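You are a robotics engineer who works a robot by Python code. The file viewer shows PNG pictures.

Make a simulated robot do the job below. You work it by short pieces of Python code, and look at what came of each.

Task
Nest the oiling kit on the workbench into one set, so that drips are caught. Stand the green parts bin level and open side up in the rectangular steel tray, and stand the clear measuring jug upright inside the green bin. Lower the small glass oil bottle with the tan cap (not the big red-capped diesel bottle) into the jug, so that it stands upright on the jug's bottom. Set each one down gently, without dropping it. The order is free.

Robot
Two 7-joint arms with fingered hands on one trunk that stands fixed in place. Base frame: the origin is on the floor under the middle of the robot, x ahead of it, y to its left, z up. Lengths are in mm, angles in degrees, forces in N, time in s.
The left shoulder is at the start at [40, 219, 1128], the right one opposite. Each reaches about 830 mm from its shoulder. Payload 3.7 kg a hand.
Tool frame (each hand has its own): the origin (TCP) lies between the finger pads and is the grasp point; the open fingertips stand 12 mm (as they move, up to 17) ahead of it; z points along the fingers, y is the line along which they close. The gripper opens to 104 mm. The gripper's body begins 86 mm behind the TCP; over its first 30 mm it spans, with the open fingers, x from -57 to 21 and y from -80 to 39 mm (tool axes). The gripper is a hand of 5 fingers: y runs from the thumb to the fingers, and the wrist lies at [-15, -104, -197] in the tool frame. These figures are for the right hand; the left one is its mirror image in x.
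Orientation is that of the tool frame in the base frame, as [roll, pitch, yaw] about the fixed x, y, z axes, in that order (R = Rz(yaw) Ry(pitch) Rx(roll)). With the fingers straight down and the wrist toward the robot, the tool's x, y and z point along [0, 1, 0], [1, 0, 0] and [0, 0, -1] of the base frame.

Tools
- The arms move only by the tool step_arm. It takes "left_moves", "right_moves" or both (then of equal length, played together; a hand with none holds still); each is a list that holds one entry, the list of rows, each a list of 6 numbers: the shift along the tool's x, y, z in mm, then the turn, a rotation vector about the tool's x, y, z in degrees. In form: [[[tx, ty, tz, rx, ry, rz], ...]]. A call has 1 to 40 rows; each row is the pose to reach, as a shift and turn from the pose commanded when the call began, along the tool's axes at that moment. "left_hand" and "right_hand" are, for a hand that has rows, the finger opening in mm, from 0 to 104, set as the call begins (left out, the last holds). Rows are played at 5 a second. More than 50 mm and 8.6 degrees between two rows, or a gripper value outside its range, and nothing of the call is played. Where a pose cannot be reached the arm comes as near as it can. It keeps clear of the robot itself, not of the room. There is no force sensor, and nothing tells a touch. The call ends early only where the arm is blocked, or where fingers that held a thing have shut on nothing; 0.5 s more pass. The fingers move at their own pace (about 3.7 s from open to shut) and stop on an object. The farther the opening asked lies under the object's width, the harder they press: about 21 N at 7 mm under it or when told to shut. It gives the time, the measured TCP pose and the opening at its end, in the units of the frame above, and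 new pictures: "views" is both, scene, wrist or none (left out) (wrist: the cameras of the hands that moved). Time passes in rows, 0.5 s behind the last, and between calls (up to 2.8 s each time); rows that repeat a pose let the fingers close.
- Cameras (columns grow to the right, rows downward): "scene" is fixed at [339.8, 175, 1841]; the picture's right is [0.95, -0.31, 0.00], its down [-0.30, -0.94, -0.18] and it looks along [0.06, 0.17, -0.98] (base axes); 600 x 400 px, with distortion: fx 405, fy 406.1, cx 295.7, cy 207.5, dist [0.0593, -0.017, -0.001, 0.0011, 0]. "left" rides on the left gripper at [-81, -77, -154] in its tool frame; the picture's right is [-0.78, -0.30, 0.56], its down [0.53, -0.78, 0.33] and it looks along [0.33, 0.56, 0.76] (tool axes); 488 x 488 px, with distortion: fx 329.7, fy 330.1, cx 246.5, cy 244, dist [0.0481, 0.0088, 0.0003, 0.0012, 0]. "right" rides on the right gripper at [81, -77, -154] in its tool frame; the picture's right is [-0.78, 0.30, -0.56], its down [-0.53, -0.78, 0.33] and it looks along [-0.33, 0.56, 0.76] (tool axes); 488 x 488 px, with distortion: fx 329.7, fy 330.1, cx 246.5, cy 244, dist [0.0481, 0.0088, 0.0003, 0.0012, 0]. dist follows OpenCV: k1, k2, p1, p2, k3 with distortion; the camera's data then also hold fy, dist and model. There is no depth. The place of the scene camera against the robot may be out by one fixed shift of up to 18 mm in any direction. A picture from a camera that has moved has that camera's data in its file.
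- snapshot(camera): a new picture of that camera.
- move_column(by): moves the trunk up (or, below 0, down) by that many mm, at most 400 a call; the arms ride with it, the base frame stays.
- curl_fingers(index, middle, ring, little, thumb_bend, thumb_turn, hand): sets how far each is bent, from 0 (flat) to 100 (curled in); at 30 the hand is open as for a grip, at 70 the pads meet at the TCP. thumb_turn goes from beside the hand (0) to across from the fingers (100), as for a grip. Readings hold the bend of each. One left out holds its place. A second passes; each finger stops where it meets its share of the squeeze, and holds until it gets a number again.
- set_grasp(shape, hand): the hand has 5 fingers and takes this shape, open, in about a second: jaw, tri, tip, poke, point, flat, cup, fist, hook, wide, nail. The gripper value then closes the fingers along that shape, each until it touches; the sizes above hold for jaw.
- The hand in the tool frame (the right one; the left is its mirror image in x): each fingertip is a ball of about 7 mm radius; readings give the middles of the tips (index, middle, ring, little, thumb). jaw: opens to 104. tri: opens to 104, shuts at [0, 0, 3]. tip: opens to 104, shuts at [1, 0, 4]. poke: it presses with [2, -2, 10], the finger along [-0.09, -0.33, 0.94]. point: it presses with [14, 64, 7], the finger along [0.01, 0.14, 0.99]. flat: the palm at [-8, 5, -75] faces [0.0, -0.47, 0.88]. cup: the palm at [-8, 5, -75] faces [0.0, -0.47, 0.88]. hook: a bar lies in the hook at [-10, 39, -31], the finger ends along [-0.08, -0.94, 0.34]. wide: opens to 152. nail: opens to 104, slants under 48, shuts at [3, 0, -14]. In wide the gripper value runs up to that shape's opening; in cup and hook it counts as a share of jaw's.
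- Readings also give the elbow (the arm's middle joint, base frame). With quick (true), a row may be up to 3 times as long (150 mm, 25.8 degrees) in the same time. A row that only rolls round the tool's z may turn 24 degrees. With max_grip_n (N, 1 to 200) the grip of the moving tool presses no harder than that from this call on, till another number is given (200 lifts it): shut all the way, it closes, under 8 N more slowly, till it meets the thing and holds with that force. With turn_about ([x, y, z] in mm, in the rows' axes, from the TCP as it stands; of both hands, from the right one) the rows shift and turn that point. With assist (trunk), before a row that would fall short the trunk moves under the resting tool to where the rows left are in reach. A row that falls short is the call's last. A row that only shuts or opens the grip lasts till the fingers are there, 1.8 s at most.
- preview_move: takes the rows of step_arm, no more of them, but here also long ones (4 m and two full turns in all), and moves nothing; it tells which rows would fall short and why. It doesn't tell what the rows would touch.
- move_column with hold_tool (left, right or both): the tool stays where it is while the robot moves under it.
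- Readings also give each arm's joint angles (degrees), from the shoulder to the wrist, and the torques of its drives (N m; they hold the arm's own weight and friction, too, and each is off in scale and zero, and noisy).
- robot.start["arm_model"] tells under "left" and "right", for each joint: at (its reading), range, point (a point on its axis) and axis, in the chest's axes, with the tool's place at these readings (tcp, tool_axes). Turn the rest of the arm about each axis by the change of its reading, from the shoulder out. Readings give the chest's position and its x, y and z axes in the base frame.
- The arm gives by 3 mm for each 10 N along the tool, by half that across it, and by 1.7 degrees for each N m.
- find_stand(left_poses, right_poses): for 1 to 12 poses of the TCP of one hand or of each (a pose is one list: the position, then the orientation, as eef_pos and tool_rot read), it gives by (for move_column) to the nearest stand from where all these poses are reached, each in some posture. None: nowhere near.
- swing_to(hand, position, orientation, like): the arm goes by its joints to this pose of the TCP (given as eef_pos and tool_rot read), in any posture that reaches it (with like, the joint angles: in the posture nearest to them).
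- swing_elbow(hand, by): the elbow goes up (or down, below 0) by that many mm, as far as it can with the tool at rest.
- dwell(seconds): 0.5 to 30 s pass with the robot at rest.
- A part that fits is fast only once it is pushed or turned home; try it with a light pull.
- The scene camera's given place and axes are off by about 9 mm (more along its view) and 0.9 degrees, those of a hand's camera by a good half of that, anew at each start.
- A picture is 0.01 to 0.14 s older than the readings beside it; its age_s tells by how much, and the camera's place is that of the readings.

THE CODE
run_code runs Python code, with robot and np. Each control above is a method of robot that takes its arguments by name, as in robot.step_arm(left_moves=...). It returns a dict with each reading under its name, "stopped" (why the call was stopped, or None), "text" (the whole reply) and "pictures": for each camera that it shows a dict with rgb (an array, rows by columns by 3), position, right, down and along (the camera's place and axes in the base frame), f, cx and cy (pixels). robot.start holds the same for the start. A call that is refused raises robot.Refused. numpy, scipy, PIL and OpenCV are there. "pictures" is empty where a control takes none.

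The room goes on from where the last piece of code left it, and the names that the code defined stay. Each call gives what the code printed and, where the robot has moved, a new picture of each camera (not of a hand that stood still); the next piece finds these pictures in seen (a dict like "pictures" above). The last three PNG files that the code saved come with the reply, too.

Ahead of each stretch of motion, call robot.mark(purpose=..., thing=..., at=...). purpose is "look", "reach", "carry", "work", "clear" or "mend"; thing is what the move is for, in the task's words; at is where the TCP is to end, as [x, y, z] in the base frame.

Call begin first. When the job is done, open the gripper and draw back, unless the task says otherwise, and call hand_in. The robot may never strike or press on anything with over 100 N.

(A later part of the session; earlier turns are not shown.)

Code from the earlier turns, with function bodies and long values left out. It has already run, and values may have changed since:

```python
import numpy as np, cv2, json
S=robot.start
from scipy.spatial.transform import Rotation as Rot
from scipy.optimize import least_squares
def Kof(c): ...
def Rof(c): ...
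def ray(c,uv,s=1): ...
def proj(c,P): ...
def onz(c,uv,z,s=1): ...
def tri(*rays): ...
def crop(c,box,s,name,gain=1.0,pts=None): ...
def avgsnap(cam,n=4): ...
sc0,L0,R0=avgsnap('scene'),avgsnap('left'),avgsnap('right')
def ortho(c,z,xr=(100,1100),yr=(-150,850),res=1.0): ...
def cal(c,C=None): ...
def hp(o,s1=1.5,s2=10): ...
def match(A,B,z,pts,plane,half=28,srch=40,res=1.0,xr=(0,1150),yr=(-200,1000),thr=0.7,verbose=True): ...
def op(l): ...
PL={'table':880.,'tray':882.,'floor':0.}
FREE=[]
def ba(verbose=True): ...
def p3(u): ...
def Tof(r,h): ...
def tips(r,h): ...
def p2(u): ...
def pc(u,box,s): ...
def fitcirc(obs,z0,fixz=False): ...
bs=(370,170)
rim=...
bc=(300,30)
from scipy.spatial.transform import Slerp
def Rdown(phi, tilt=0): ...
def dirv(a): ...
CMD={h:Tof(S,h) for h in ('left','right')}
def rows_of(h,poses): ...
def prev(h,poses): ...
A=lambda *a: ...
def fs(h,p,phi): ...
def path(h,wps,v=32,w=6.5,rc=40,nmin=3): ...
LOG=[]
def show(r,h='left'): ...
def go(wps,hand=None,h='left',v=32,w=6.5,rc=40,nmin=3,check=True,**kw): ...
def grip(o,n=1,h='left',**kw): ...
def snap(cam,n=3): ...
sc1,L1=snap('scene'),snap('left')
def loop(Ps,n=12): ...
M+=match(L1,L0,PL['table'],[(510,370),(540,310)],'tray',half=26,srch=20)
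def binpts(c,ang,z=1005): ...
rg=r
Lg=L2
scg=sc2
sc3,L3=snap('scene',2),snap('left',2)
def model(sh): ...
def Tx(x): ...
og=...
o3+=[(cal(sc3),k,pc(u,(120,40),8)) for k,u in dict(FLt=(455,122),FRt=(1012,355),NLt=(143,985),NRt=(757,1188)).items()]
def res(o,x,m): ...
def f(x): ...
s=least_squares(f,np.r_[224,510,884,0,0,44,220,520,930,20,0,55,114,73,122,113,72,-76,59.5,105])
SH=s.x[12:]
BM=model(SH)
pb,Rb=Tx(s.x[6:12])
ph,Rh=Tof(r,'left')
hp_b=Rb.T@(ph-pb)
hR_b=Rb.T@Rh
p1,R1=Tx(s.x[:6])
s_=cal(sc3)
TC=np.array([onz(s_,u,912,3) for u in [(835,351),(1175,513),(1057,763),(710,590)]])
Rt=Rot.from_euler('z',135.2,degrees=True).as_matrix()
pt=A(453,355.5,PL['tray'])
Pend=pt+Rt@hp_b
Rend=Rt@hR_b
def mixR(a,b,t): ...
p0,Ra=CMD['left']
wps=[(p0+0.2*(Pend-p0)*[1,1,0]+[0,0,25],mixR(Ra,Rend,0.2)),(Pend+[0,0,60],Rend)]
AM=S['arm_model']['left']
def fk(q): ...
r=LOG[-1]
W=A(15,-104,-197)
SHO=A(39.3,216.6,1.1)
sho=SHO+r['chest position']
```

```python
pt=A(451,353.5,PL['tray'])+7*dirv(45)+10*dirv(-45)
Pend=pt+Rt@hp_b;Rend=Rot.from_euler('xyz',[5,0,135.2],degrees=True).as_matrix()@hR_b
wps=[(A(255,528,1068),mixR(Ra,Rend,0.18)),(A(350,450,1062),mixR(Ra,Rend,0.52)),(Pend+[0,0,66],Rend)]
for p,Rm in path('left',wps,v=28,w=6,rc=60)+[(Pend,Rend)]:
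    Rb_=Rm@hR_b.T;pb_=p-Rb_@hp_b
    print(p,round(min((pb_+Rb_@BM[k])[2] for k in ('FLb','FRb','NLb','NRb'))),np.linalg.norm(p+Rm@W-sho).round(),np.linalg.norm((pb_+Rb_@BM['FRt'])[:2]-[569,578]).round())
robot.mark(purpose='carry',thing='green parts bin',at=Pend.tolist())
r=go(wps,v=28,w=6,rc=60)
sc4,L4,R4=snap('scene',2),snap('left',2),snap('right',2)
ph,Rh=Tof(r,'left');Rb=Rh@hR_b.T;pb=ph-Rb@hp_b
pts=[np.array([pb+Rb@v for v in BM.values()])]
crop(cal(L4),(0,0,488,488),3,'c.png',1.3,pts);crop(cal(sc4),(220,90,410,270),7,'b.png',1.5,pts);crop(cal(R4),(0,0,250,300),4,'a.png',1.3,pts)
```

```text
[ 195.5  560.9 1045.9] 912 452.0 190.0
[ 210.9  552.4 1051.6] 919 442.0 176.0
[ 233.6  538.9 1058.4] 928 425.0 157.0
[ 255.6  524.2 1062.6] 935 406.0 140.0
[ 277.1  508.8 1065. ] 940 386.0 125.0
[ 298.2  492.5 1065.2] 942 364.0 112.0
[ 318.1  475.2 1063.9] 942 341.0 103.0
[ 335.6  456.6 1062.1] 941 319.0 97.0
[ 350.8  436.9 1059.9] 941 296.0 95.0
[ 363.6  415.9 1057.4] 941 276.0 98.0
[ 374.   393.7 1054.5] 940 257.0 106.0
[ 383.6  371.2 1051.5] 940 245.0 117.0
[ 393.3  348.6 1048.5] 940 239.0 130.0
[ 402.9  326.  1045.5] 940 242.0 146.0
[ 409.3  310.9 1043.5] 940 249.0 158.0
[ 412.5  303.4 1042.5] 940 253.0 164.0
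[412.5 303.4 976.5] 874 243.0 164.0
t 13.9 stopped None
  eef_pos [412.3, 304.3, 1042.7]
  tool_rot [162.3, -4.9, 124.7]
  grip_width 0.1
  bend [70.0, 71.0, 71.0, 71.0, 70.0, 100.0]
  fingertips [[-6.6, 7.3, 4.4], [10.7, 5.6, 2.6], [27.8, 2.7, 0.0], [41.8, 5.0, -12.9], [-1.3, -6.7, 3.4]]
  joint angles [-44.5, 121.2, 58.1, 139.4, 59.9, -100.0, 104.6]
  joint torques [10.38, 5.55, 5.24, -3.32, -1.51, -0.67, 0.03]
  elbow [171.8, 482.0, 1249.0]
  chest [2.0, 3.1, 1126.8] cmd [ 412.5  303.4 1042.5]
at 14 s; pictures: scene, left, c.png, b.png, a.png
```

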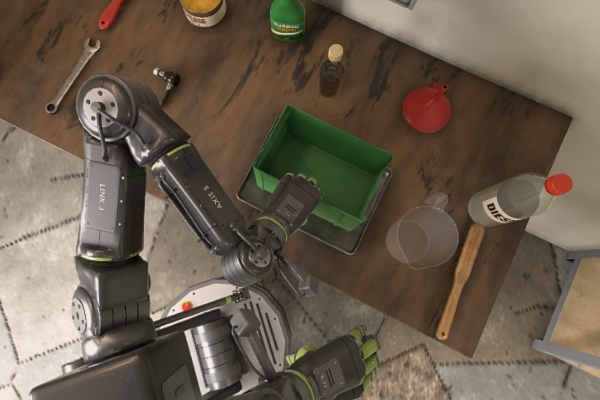

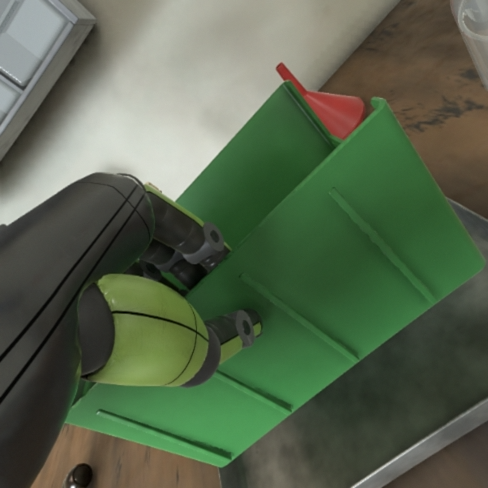

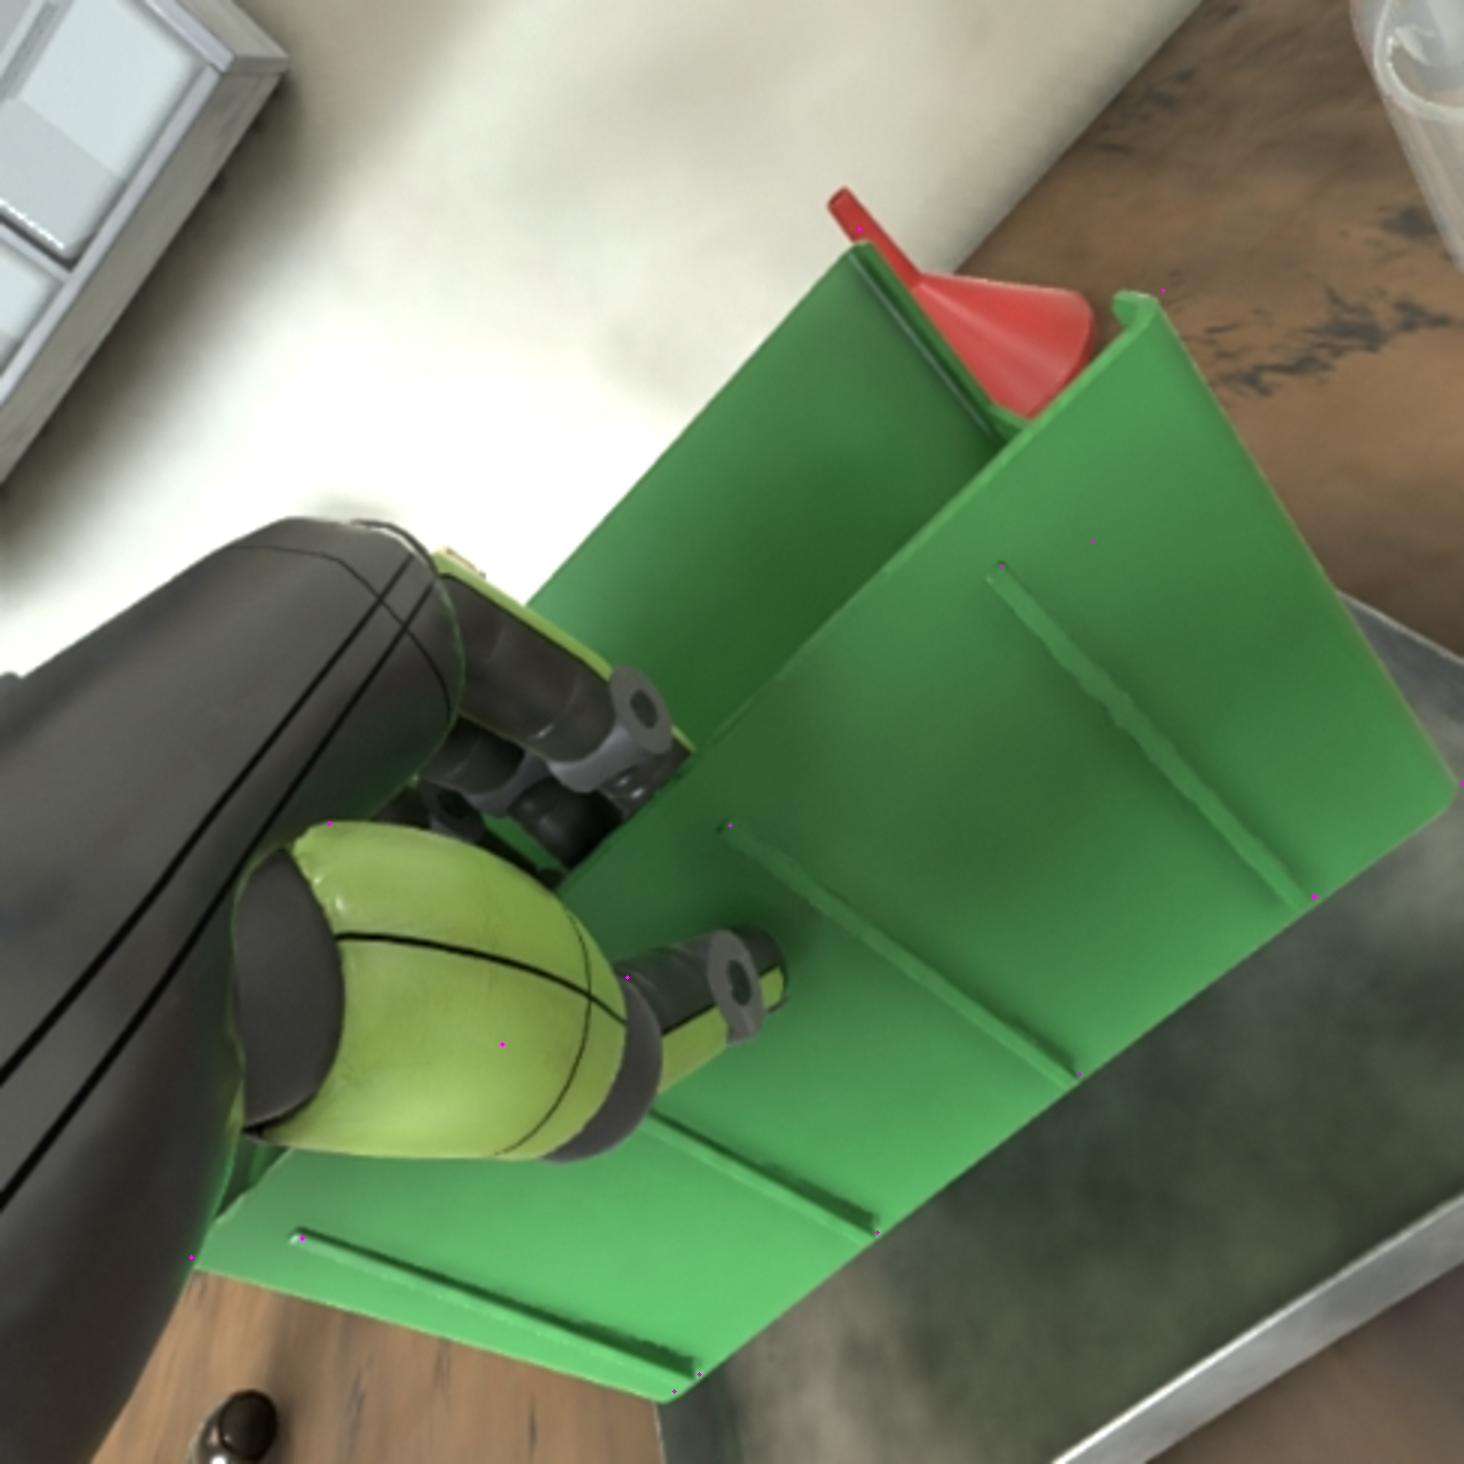

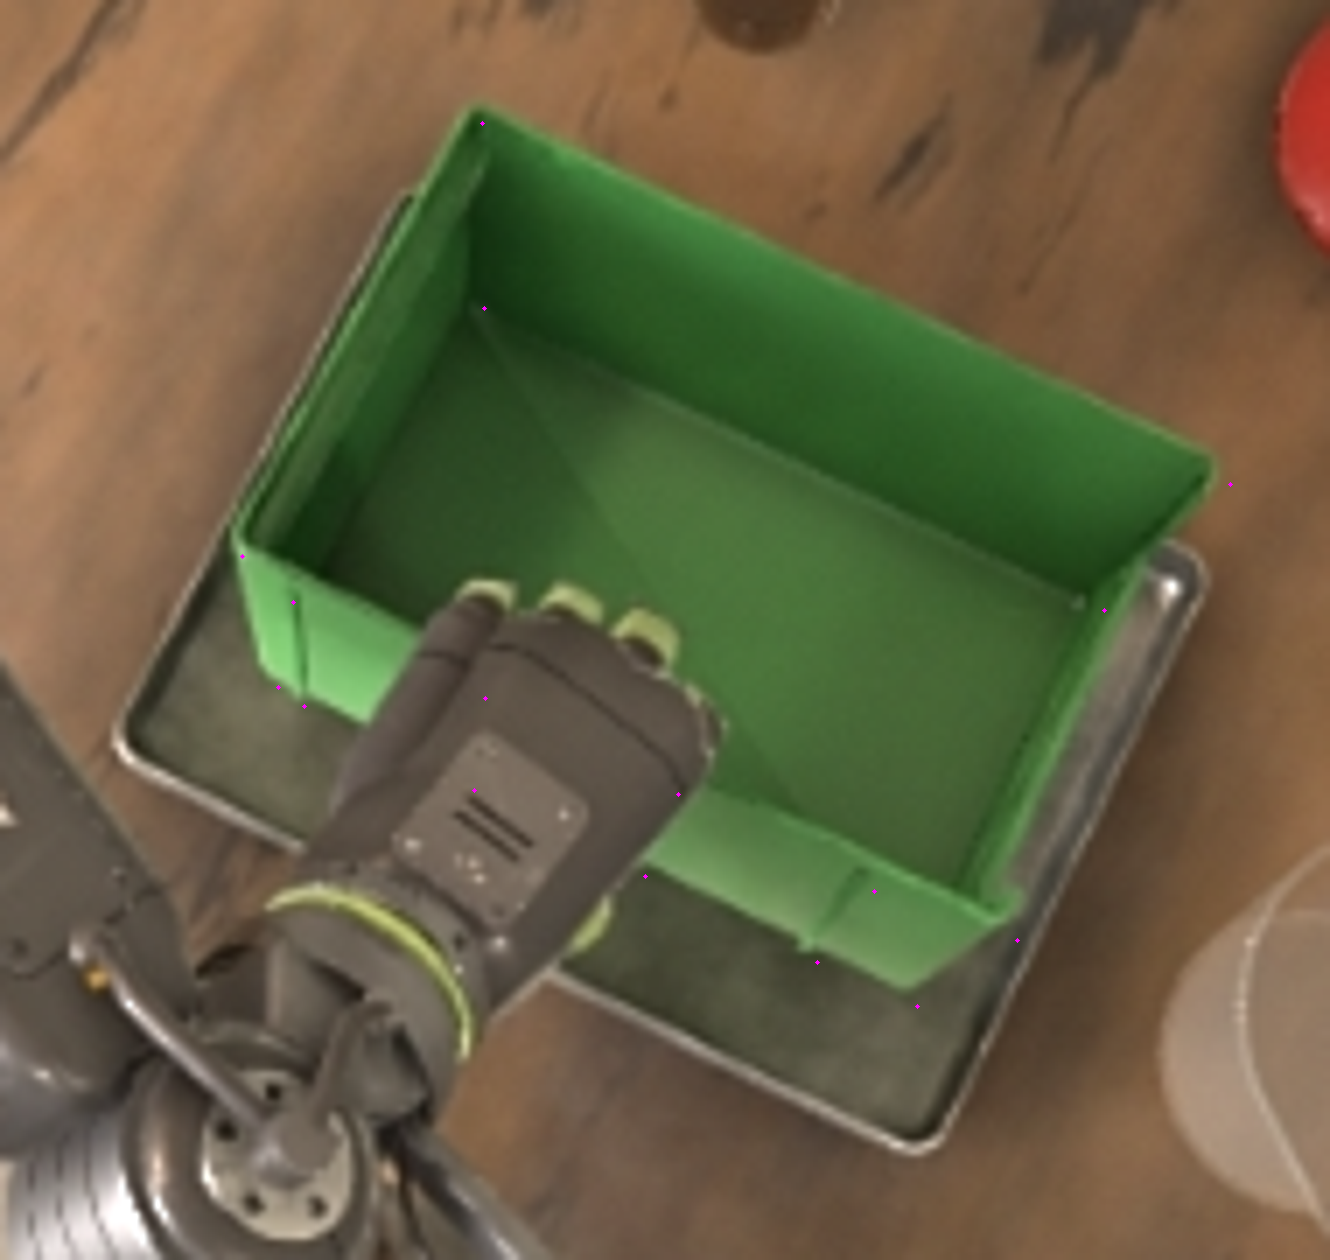

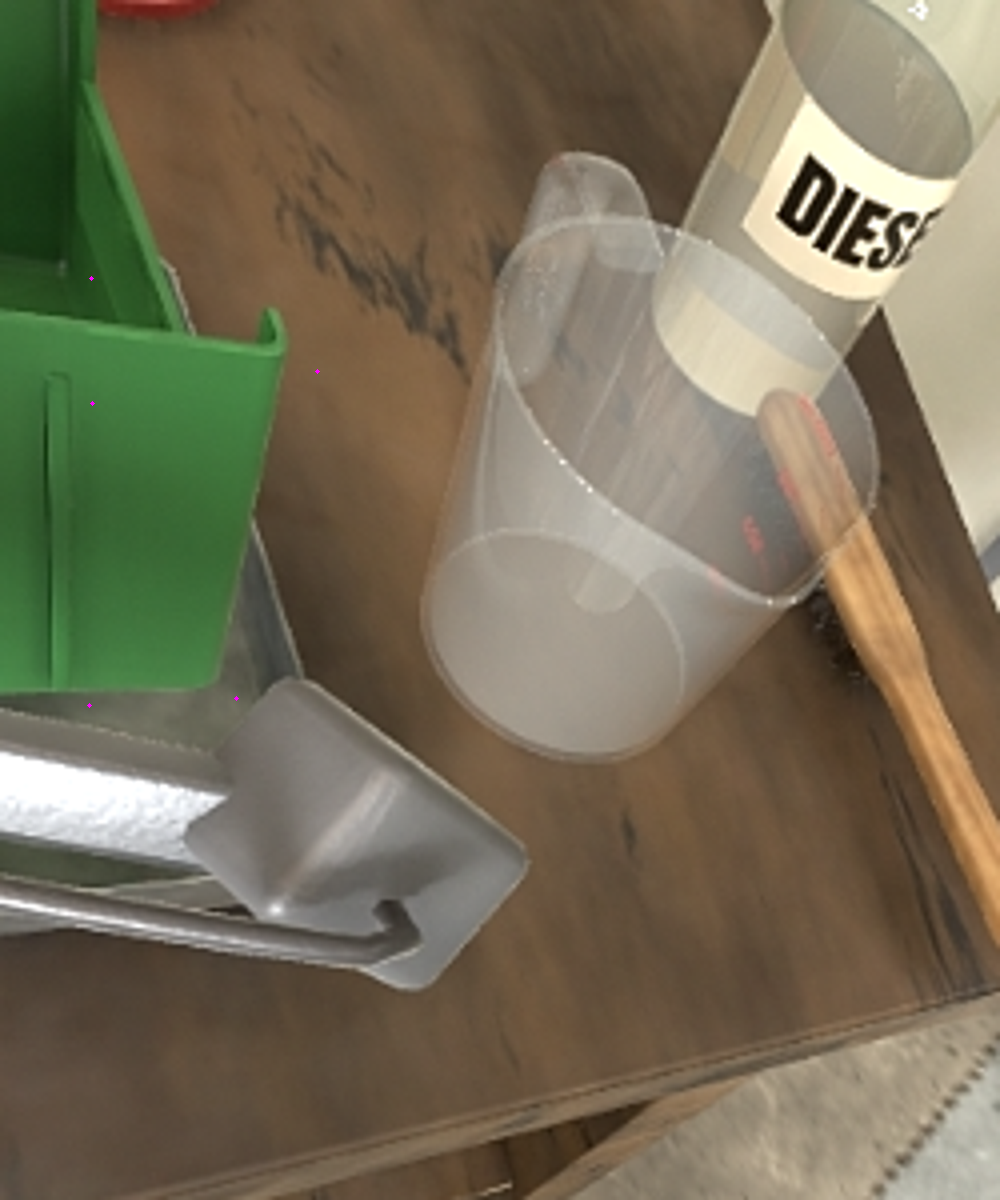

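```python
Pf=Pend-5*dirv(45)+[0,0,0]
ps=[(Pend+[0,0,z],Rend) for z in (60,48,35,25,18,13)]+[(Pend+(Pf-Pend)*(1-z/13)+[0,0,z],Rend) for z in (9,5.5,2.5,0)]
def play(ps,hand=None,**kw):
    rows=rows_of('left',ps);t=robot.preview_move(left_moves=[rows])['text']
    if 'every row is in reach' not in t: raise RuntimeError(t)
    if hand is not None: kw['left_hand']=hand
    r=robot.step_arm(left_moves=[rows],**kw);LOG.append(r);CMD['left']=ps[-1] if not r['stopped'] else Tof(r,'left');show(r)
    if r['stopped']: print(r['text']);raise RuntimeError('stopped')
    return r
robot.mark(purpose='carry',thing='green parts bin',at=Pf.tolist())
r=play(ps)
sc5,L5,R5=snap('scene',2),snap('left',2),snap('right',2)
crop(cal(L5),(0,0,488,488),3,'c.png',1.3);crop(cal(sc5),(220,90,410,270),7,'b.png',1.5);crop(cal(R5),(0,0,250,300),4,'a.png',1.3)
```

```text
t 16.4 stopped None
  eef_pos [406.9, 297.5, 978.8]
  tool_rot [162.2, -4.9, 125.2]
  grip_width 0.7
  bend [70.0, 71.0, 71.0, 72.0, 70.0, 100.0]
  fingertips [[-2.4, 6.7, 4.3], [12.3, 4.8, 2.7], [26.8, 1.9, 0.3], [42.8, 2.6, -12.2], [2.3, -6.1, 1.8]]
  joint angles [-46.6, 127.7, 43.8, 142.6, 51.3, -94.9, 119.6]
  joint torques [8.56, 5.08, 3.81, -1.9, -0.67, -0.42, -0.01]
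  elbow [198.5, 459.3, 1259.0]
  chest [1.7, 2.7, 1127.3] cmd [409.  299.9 976.5]
at 16 s; pictures: scene, left, c.png, b.png, a.png
```

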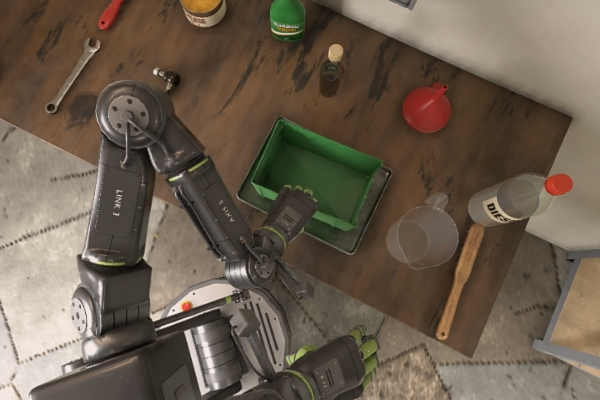

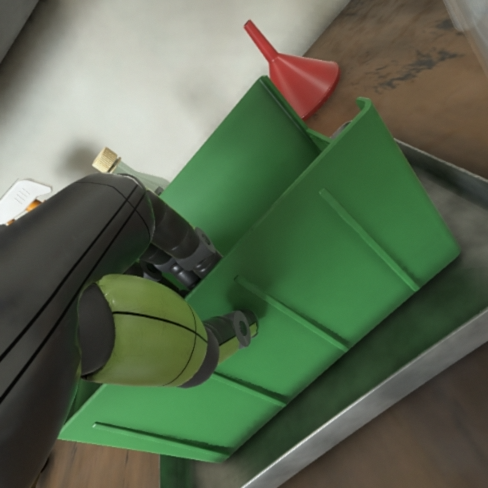

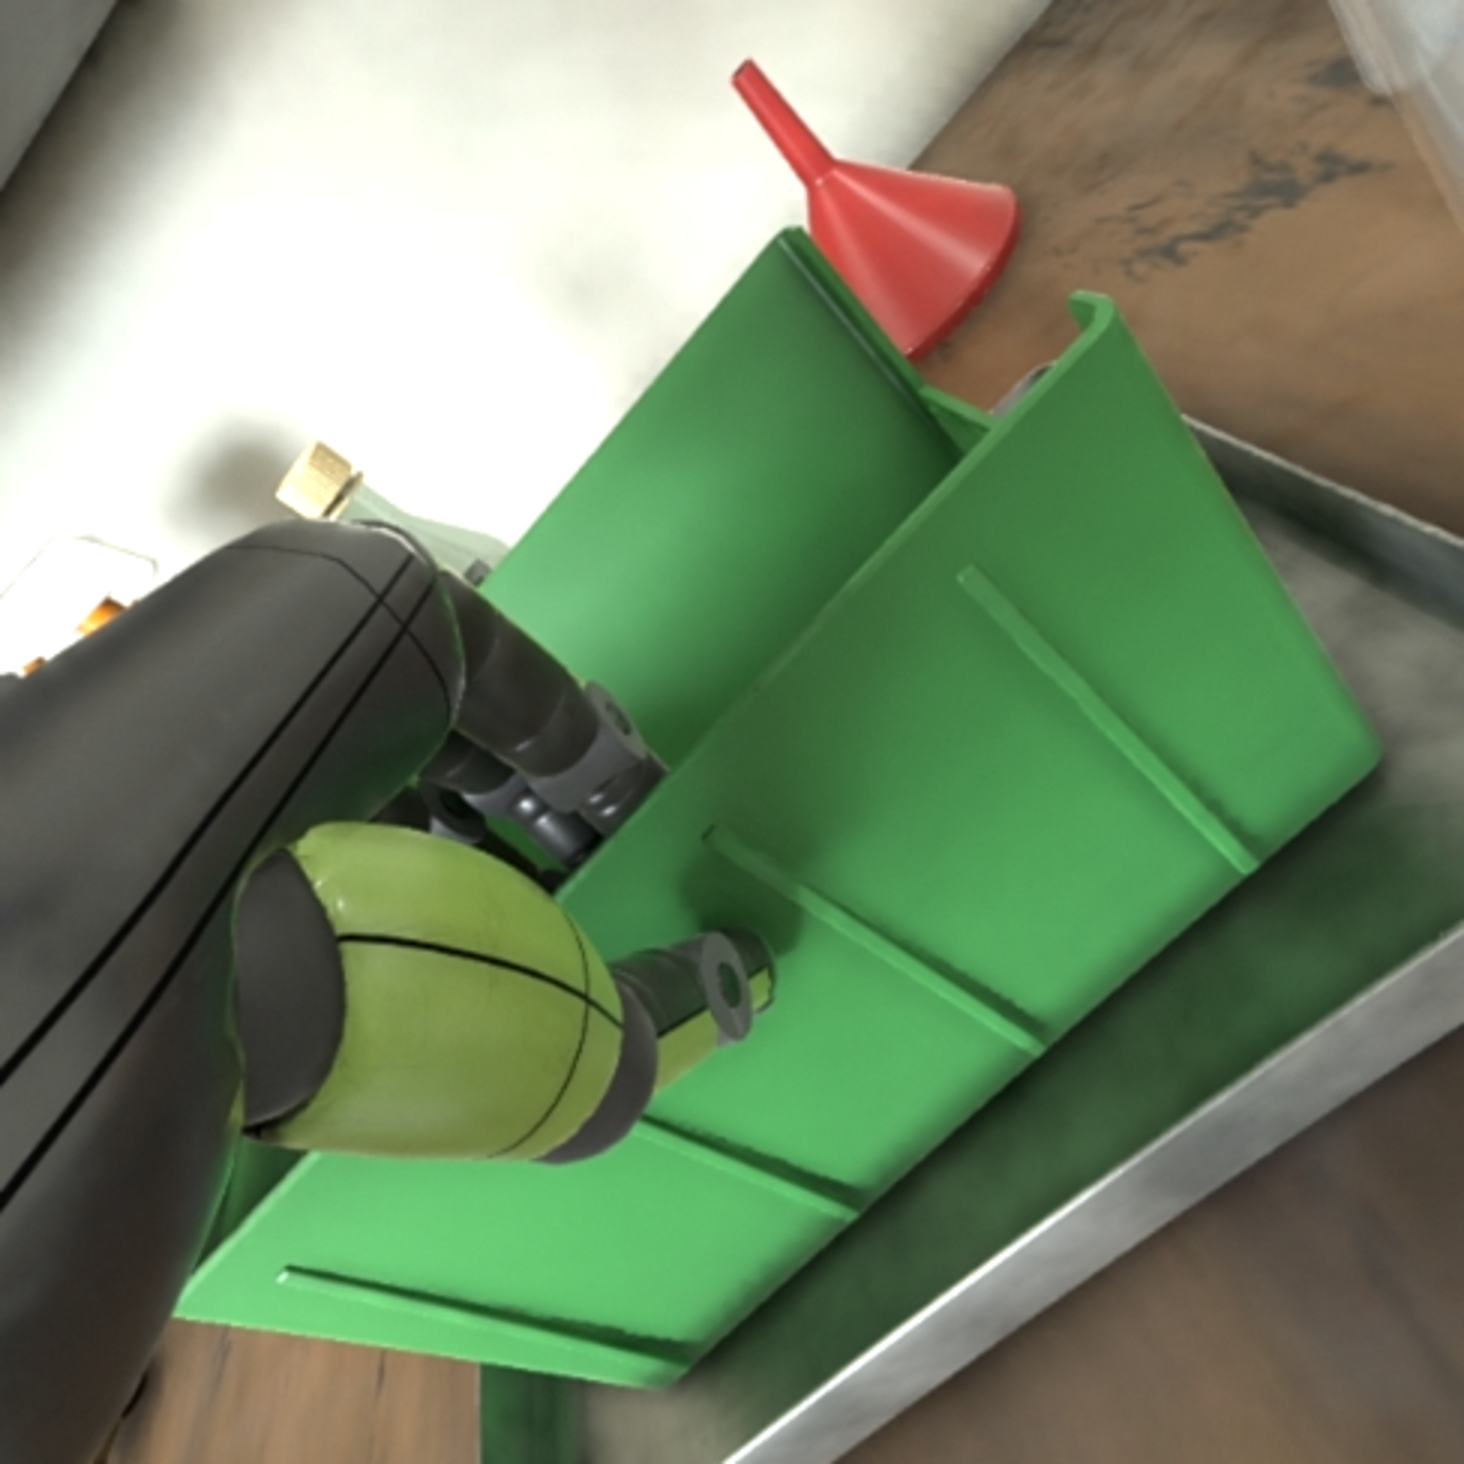

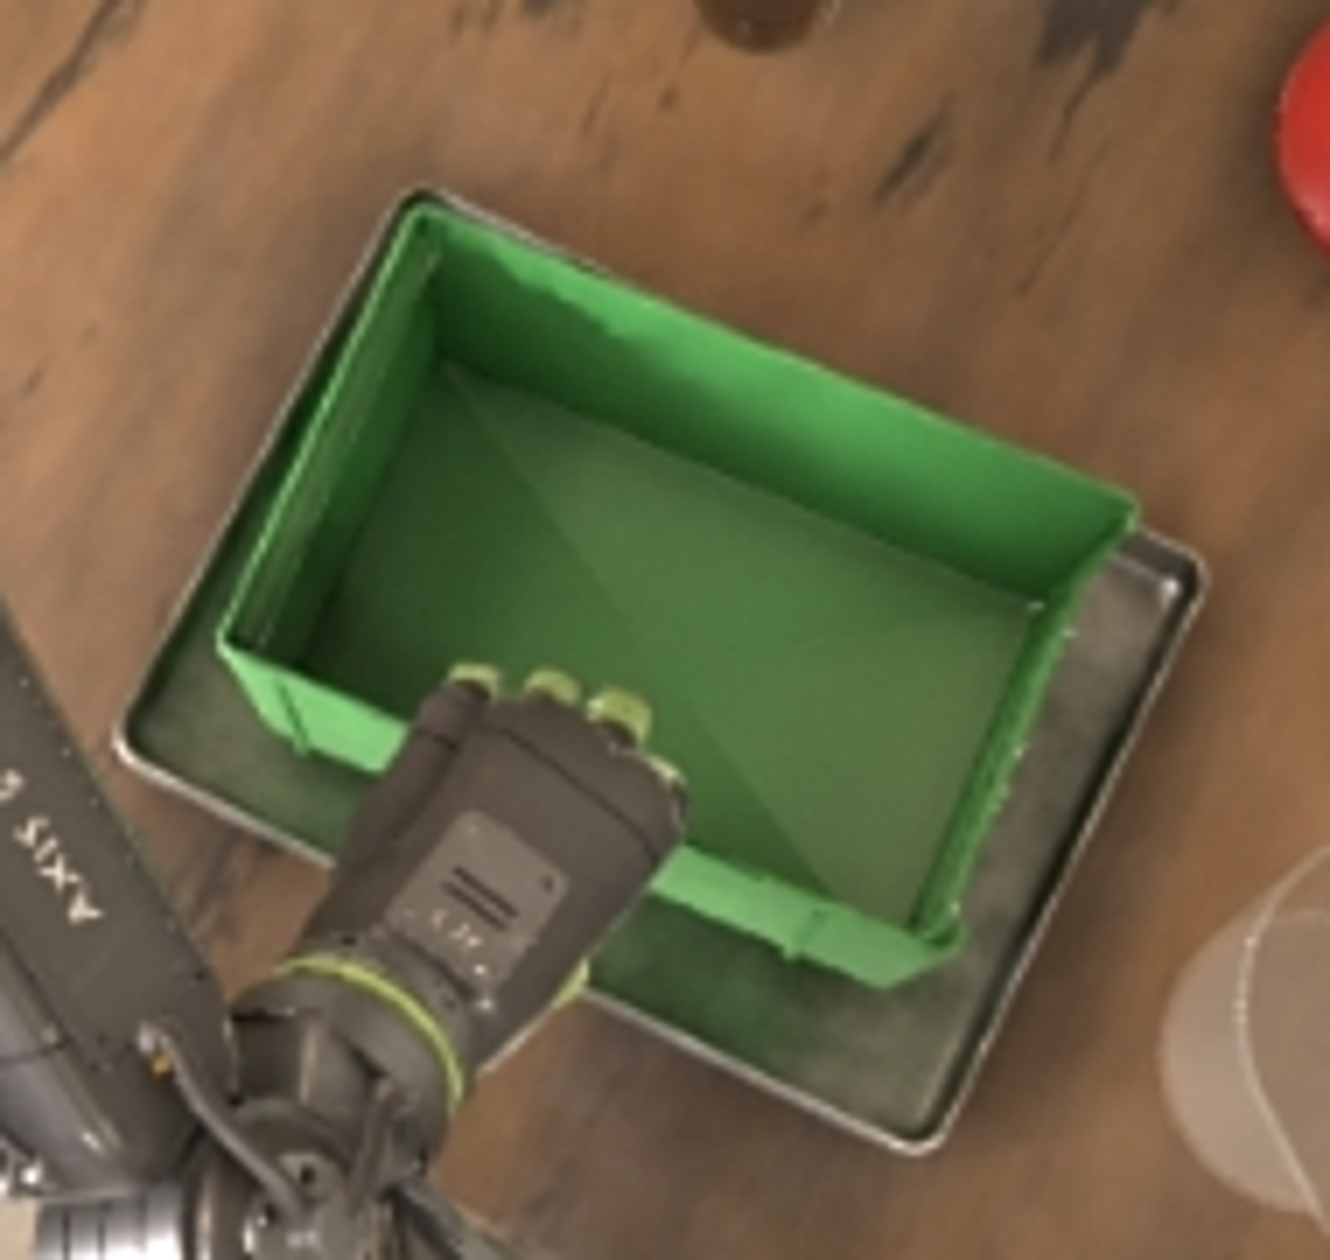

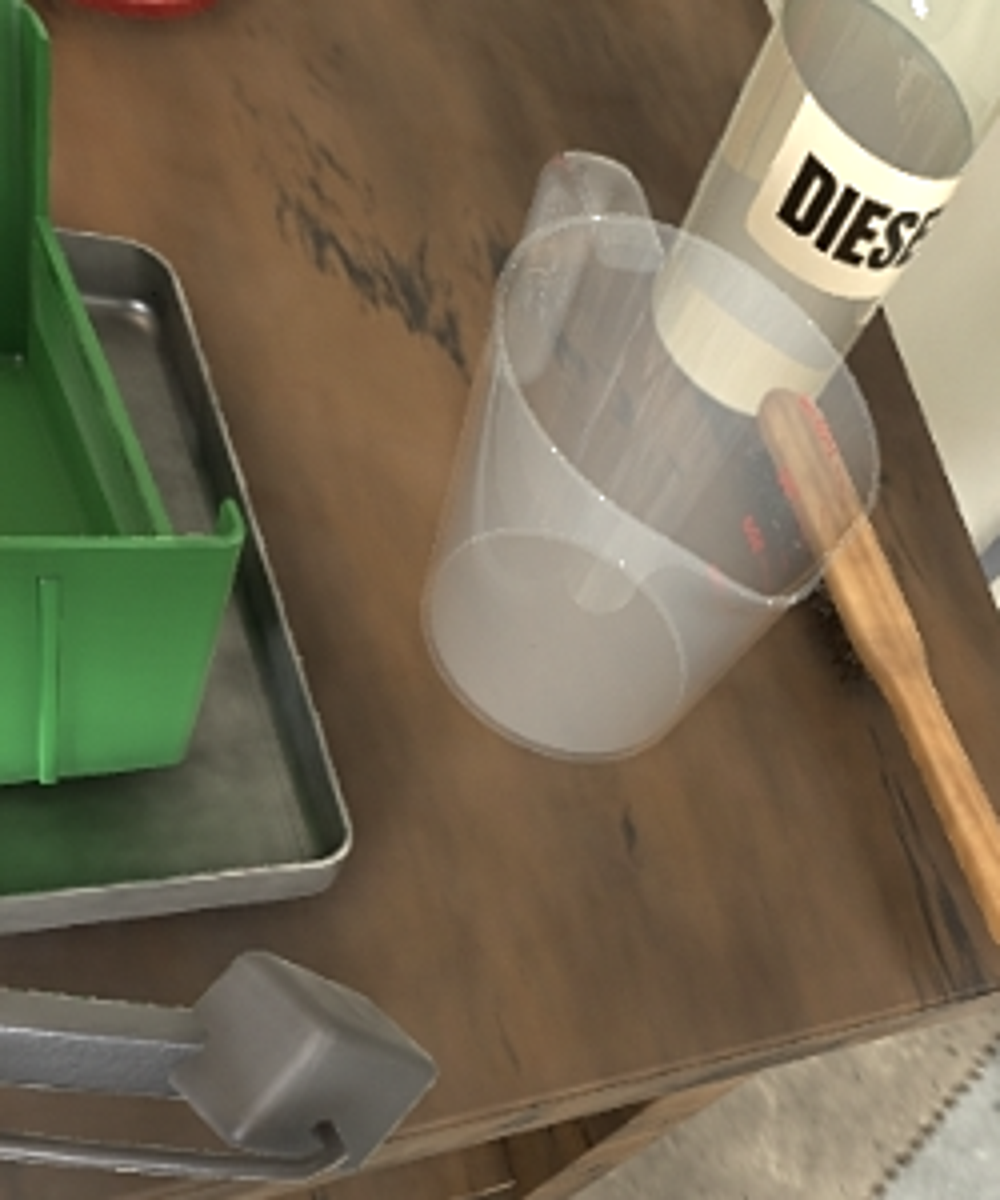

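```python
M+=match(L5,sc5,PL['table'],[(712,290),(725,325),(752,338)],'table',half=20,srch=15)
M+=match(L4,sc4,PL['table'],[(712,290),(755,270),(752,338),(962,390)],'table',half=20,srch=15)
M+=match(L5,R5,PL['table'],[(712,295),(745,338)],'table',half=20,srch=15)
FREE[0]+=[(L5,p3((742,70))),(L4,p3((839,198))),(L3,p3((156,496)))]
ba()
o5=[(cal(L5),k,p3(u)) for k,u in dict(NRt=(792,227),NLt=(1112,300),NLb=(1382,760),FLb=(660,1388),FLt=(173,1312),rt0=(965,570),rt1=(710,833),rt3=(282,1275),rb0=(1250,870),rb1=(1040,1050),rb2=(852,1218),rb3=(686,1368)).items()]
s=least_squares(lambda x:res(o5,x,BM),[460,350,886,0,0,137]);print(s.x,abs(s.fun).max());pb,Rb=Tx(s.x)
for k in ('FLb','FRb','NLb','NRb'):print(k,pb+Rb@BM[k])
o5b=[(cal(sc5),k,pc(u,(220,90),7)) for k,u in dict(FLt=(215,645),FRt=(412,203),NLt=(960,950),NRt=(1140,500),NLb=(885,988)).items()]+[(cal(R5),k,pc(u,(0,0),4)) for k,u in dict(NLt=(243,540),NLb=(185,765),rt0=(48,578),rb0=(47,782)).items()]
s=least_squares(lambda x:res(o5b,x,BM),[460,350,886,0,0,137]);print(s.x,abs(s.fun).max())
print('cap top',tri(ray(cal(L5),(297,468),3),ray(cal(sc0),pc((505,285),bc,14))))
crop(cal(L5),(80,130,180,210),12,'a.png',1.0)
```

```text
left scene table 712 290 0.96  1.3 0.8
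left scene table 725 325 0.91  1.4 0.8
left scene table 752 338 0.90  1.4 0.6
left scene table 712 290 0.97  3.0 5.5
left scene table 755 270 0.20  1.1 1.6
left scene table 752 338 0.69  3.1 4.9
left scene table 962 390 0.89  6.7 7.0
left right table 712 295 0.97  3.5 0.8
left right table 745 338 0.96  3.7 1.3
{'scene': array([-2.69, -0.06, 12.97, -1.33,  0.69,  0.28]), 'left': array([ 4.33, -1.97,  7.47, -0.39,  0.05, -0.29]), 'right': array([ 3.02, -1.26,  0.55, -0.21, -0.47,  0.43])} {'table': np.float64(881.4518006187517), 'tray': np.float64(883.940545783448), 'floor': 0.0}
sd [3.08 2.92 2.12 0.17 0.19 0.14 1.09 0.96 1.26 0.1  0.09 0.11 1.36 1.15
 1.84 0.17 0.19 0.12 1.06 1.1 ]
rms 0.9537401553451684 max 6.468105919150773
[452.7 355.1 888.8   0.2   0.2 138.6] 2.4692786693098796
FLb [321.5 374.9 888.7]
FRb [416.8 482.9 888.2]
NLb [488.7 227.4 889.4]
NRb [583.9 335.4 888.9]
[452.9 355.7 889.6  -0.    0.6 138.6] 1.0128790338431202
cap top (array([ 564.9,  576.2, 1051.7]), [0.1, 0.1])
at 16 s; pictures: a.png
```

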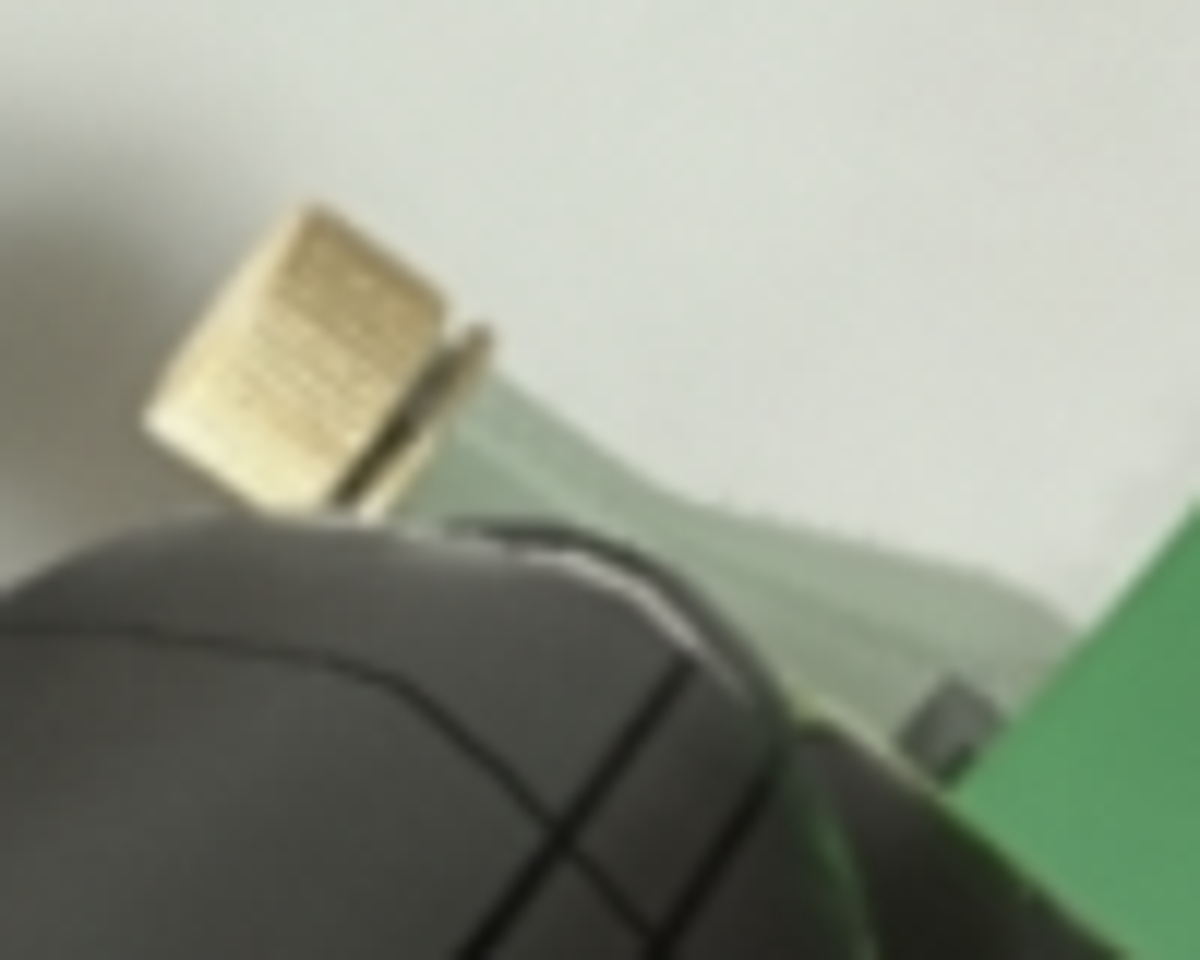

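```python
M[:]=[m for m in M if m[0] is not L4];FREE[0]=[o for o in FREE[0] if o[0] is not L4]
ba()
def intool(c,r,u,x):
    p,Rm=Tof(r,'left');o,d=ray(cal(c),u,3);o=Rm.T@(o-p);d=Rm.T@d;return o+d*(x-o[0])/d[0]
for c,rr,th,dip,pip in [(L0,S,(815,1243),(663,648),(597,618)),(L1,LOG[0],(782,1148),(692,708),(608,628)),(Lg,rg,(738,985),None,(640,712))]:
    print(rr['left_grip_width'],'thumb hinge',intool(c,rr,th,-9),'tip',rr['left_fingertips'][4],'dip',intool(c,rr,dip,-13) if dip else None,'pip',intool(c,rr,pip,-15),rr['left_fingertips'][0])
print('thumb end',intool(L0,S,(895,1355),0))
s_,l_,r_=cal(sc0),cal(L0),cal(R0)
rim=[(s_ if c['name']=='scene' else r_,u) for c,u in rim];print('rim',fitcirc(rim,1030))
print('cap top',tri(ray(cal(L5),(297,468),3),ray(cal(sc0),pc((505,285),bc,14))))
s=least_squares(lambda x:res([(cal(L5),k,u) for _,k,u in o5],x,BM),[460,350,886,0,0,137]);print(s.x)
for a,b in [(-45,48),(-20,73),(-10,83)]:
    J=A(613,162,0);K=A(465,345,0)
    print(a,b,robot.preview_move(left_moves=[rows_of('left',[(A(405,298,1050),Rdown(30,-10)),(J+[0,0,1075],Rdown(a)),(J+[0,0,1012],Rdown(a)),(J+[0,0,1160],Rdown(a)),((J+K)/2+[0,0,1160],Rdown((a+b)/2)),(K+[0,0,1160],Rdown(b)),(K+[0,0,1018],Rdown(b))])])['text'].split('\n')[0])
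```

```text
{'scene': array([-3.57,  0.47, 12.37, -1.29,  0.7 ,  0.38]), 'left': array([ 3.67, -2.32,  6.32, -0.42,  0.08, -0.13]), 'right': array([ 2.78, -1.07,  0.22, -0.27, -0.47,  0.51])} {'table': np.float64(882.0318862202658), 'tray': np.float64(884.6039595550644), 'floor': 0.0}
sd [3.09 2.94 2.12 0.18 0.2  0.14 1.1  0.97 1.25 0.1  0.09 0.11 1.35 1.15
 1.84 0.17 0.19 0.12 1.06 1.1 ]
rms 0.44943355391930995 max 1.2842364870152778
103.2 thumb hinge [ -9.  -55.5 -20.5] tip [0.3, -59.3, 1.6] dip [-13.   51.2 -14.2] pip [-15.   43.8 -38.1] [-5.6, 58.0, 2.9]
46.0 thumb hinge [ -9.  -44.4 -18.7] tip [-0.4, -31.1, 3.4] dip [-13.   38.   -8.3] pip [-15.   43.6 -33.4] [-5.4, 29.4, 3.5]
0.8 thumb hinge [ -9.  -18.1 -15.6] tip [-0.5, -6.2, 2.4] dip None pip [-15.   26.7 -29.9] [-5.7, 5.3, 4.5]
thumb end [  0.  -69.2   8.3]
rim (array([ 614.1,  161.8,   59.5, 1027.6]), np.float64(0.7675973467347177))
cap top (array([ 564.8,  575.9, 1052.6]), [0.4, 0.4])
[452.1 354.6 889.9   0.3   0.1 138.5]
-45 48 left hand would fall short: row 4 (row 4: joint 1, 2 at its end (1 is at the shoulder); short by 52.0 mm and 0.0 degrees; another posture of the arm reaches the last pose; with assist the robot looks for a place from which the rows are in reach)
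-20 73 left hand would fall short: row 4 (row 4: joint 1, 2 at its end (1 is at the shoulder); short by 26.0 mm and 0.0 degrees; another posture of the arm reaches the last pose; with assist the robot looks for a place from which the rows are in reach)
-10 83 left hand would fall short: row 4, 5 (row 4: joint 1, 2 at its end (1 is at the shoulder); short by 48.0 mm and 0.0 degrees; another posture of the arm reaches the last pose; with assist the robot looks for a place from which the rows are in reach)
at 16 s; pictures: scene
```

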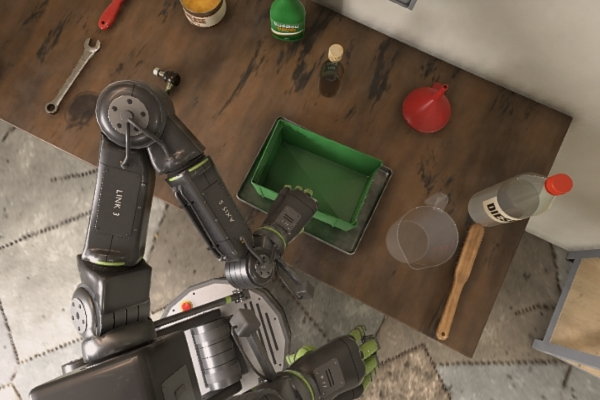

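```python
JC=A(614.1,161.8,1027.6)
for u in [(272,640),(285,730),(320,810),(360,885),(400,955),(440,990),(490,995),(580,975),(675,955),(750,915)]:
    p=onz(cal(sc0),pc(u,bs,10),JC[2])-JC;print(round(np.degrees(np.arctan2(p[1],p[0]))%360),np.linalg.norm(p).round(1),end=' | ')
print()
def longprev(wps,**k):
    ps=path('left',wps,**k);idx=np.unique(np.linspace(0,len(ps)-1,min(40,len(ps))).round().astype(int))
    t=robot.preview_move(left_moves=[rows_of('left',[ps[i] for i in idx])])['text'].split('\n')[0];return len(idx),t
for a,b in [(-8,-82),(-8,92)]:
    J=A(614,162,0)-59*dirv(a);K=A(452,355,0)+(12*dirv(138.5) if b<0 else -12*dirv(138.5))-59*dirv(b)
    for tl in (-12,-22):
        print(a,b,tl,longprev([(A(405,298,1050),Rdown(30,-14)),(J+[0,0,1075],Rdown(a,-12)),(J+[0,0,1012],Rdown(a,-12)),(J+[0,0,1160],Rdown(a,tl)),((J+K)/2+[0,0,1160],Rdown((a+b)/2,tl)),(K+[0,0,1160],Rdown(b,tl)),(K+[0,0,1018],Rdown(b,tl))],rc=5))
```

```text
158 59.4 | 176 59.2 | 192 59.4 | 207 62.7 | 219 68.8 | 227 71.1 | 235 68.6 | 249 61.7 | 267 60.0 | 284 58.9 | 
-8 -82 -12 (33, 'every row is in reach')
-8 -82 -22 (33, 'every row is in reach')
-8 92 -12 (37, 'left hand would fall short: row 28, 29, 30, 31, 32, 33, 34, 35, 36, 37 (row 28: joint 2, 6 at its end (1 is at the shoulder); short by 8.0 mm and 7.0 degrees; another posture of the arm reaches the last pose; with assist the robot looks for a place from which the rows are in reach)')
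-8 92 -22 (37, 'left hand would fall short: row 27, 28, 29, 30, 31, 32, 33, 34, 35, 36, 37 (row 27: joint 2, 6 at its end (1 is at the shoulder); short by 11.0 mm and 8.0 degrees; another posture of the arm reaches the last pose; with assist the robot looks for a place from which the rows are in reach)')
at 16 s; pictures: scene
```

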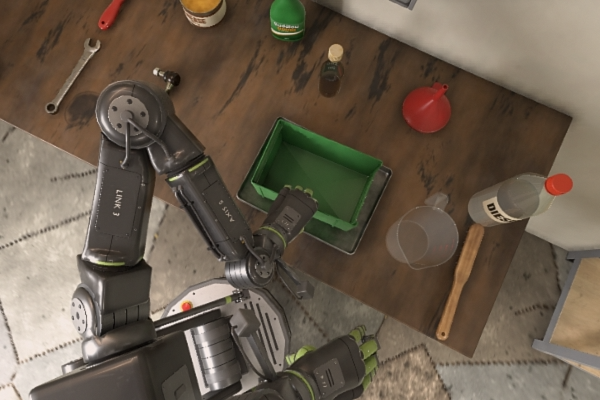

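```python
robot.mark(purpose='clear',thing='green parts bin',at=[410,295,1055])
r=robot.set_grasp(shape='tri',hand='left');show(r)
RJ=Rdown(0,-12);GJ=A(614,162,1012)-58*dirv(0)
robot.mark(purpose='reach',thing='clear measuring jug',at=GJ.tolist())
r=go([(A(410,295,1062),Rdown(30,-14)),(A(520,190,1085),Rdown(5,-12)),(GJ+[-3,0,55],RJ)],hand=36,v=28,rc=35)
sc6,L6,R6=snap('scene',2),snap('left',2),snap('right',2)
def circ(c,rad,n=36): return np.array([np.array(c)+rad*dirv(a) for a in np.arange(n)*360/n])
pts=[circ(JC,59.5),circ([614.5,162,PL['table']],49.6),tips(r,'left')]
crop(cal(L6),(0,0,488,488),3,'c.png',1.3,pts);crop(cal(sc6),(220,90,480,290),5,'b.png',1.5,pts);crop(cal(R6),(0,0,300,300),4,'a.png',1.3,pts)
```

```text
t 17.3 stopped None
  eef_pos [406.6, 298.2, 976.8]
  tool_rot [162.4, -4.8, 125.1]
  grip_width 98.1
  bend [33.0, 32.0, 93.0, 94.0, 33.0, 98.0]
  fingertips [[-8.5, 53.2, 5.3], [7.9, 56.0, 4.7], [24.5, -8.3, -51.5], [35.8, -8.5, -59.2], [1.5, -55.2, 3.0]]
  joint angles [-46.7, 127.5, 43.6, 142.6, 51.1, -94.8, 119.5]
  joint torques [9.54, 5.8, 3.85, -1.76, -0.64, -0.61, 0.07]
  elbow [199.2, 463.3, 1257.2]
  chest [1.6, 2.9, 1127.3] cmd [409.  299.9 976.5]
t 20.3 stopped None
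  eef_pos [551.7, 162.9, 1067.4]
  tool_rot [168.3, -0.2, 89.9]
  grip_width 35.6
  bend [56.0, 56.0, 95.0, 96.0, 57.0, 100.0]
  fingertips [[-8.4, 25.0, 3.5], [8.5, 24.8, 3.5], [24.8, -7.0, -55.0], [37.1, -8.1, -61.1], [0.1, -26.5, 2.9]]
  joint angles [-47.8, 140.3, 57.3, 109.3, 70.4, -57.6, 76.7]
  joint torques [12.93, 2.83, 5.01, -4.03, -0.62, 0.24, -0.01]
  elbow [234.6, 407.5, 1295.3]
  chest [2.2, 1.6, 1128.6] cmd [ 553.  162. 1067.]
at 20 s; pictures: scene, left, c.png, b.png, a.png
```

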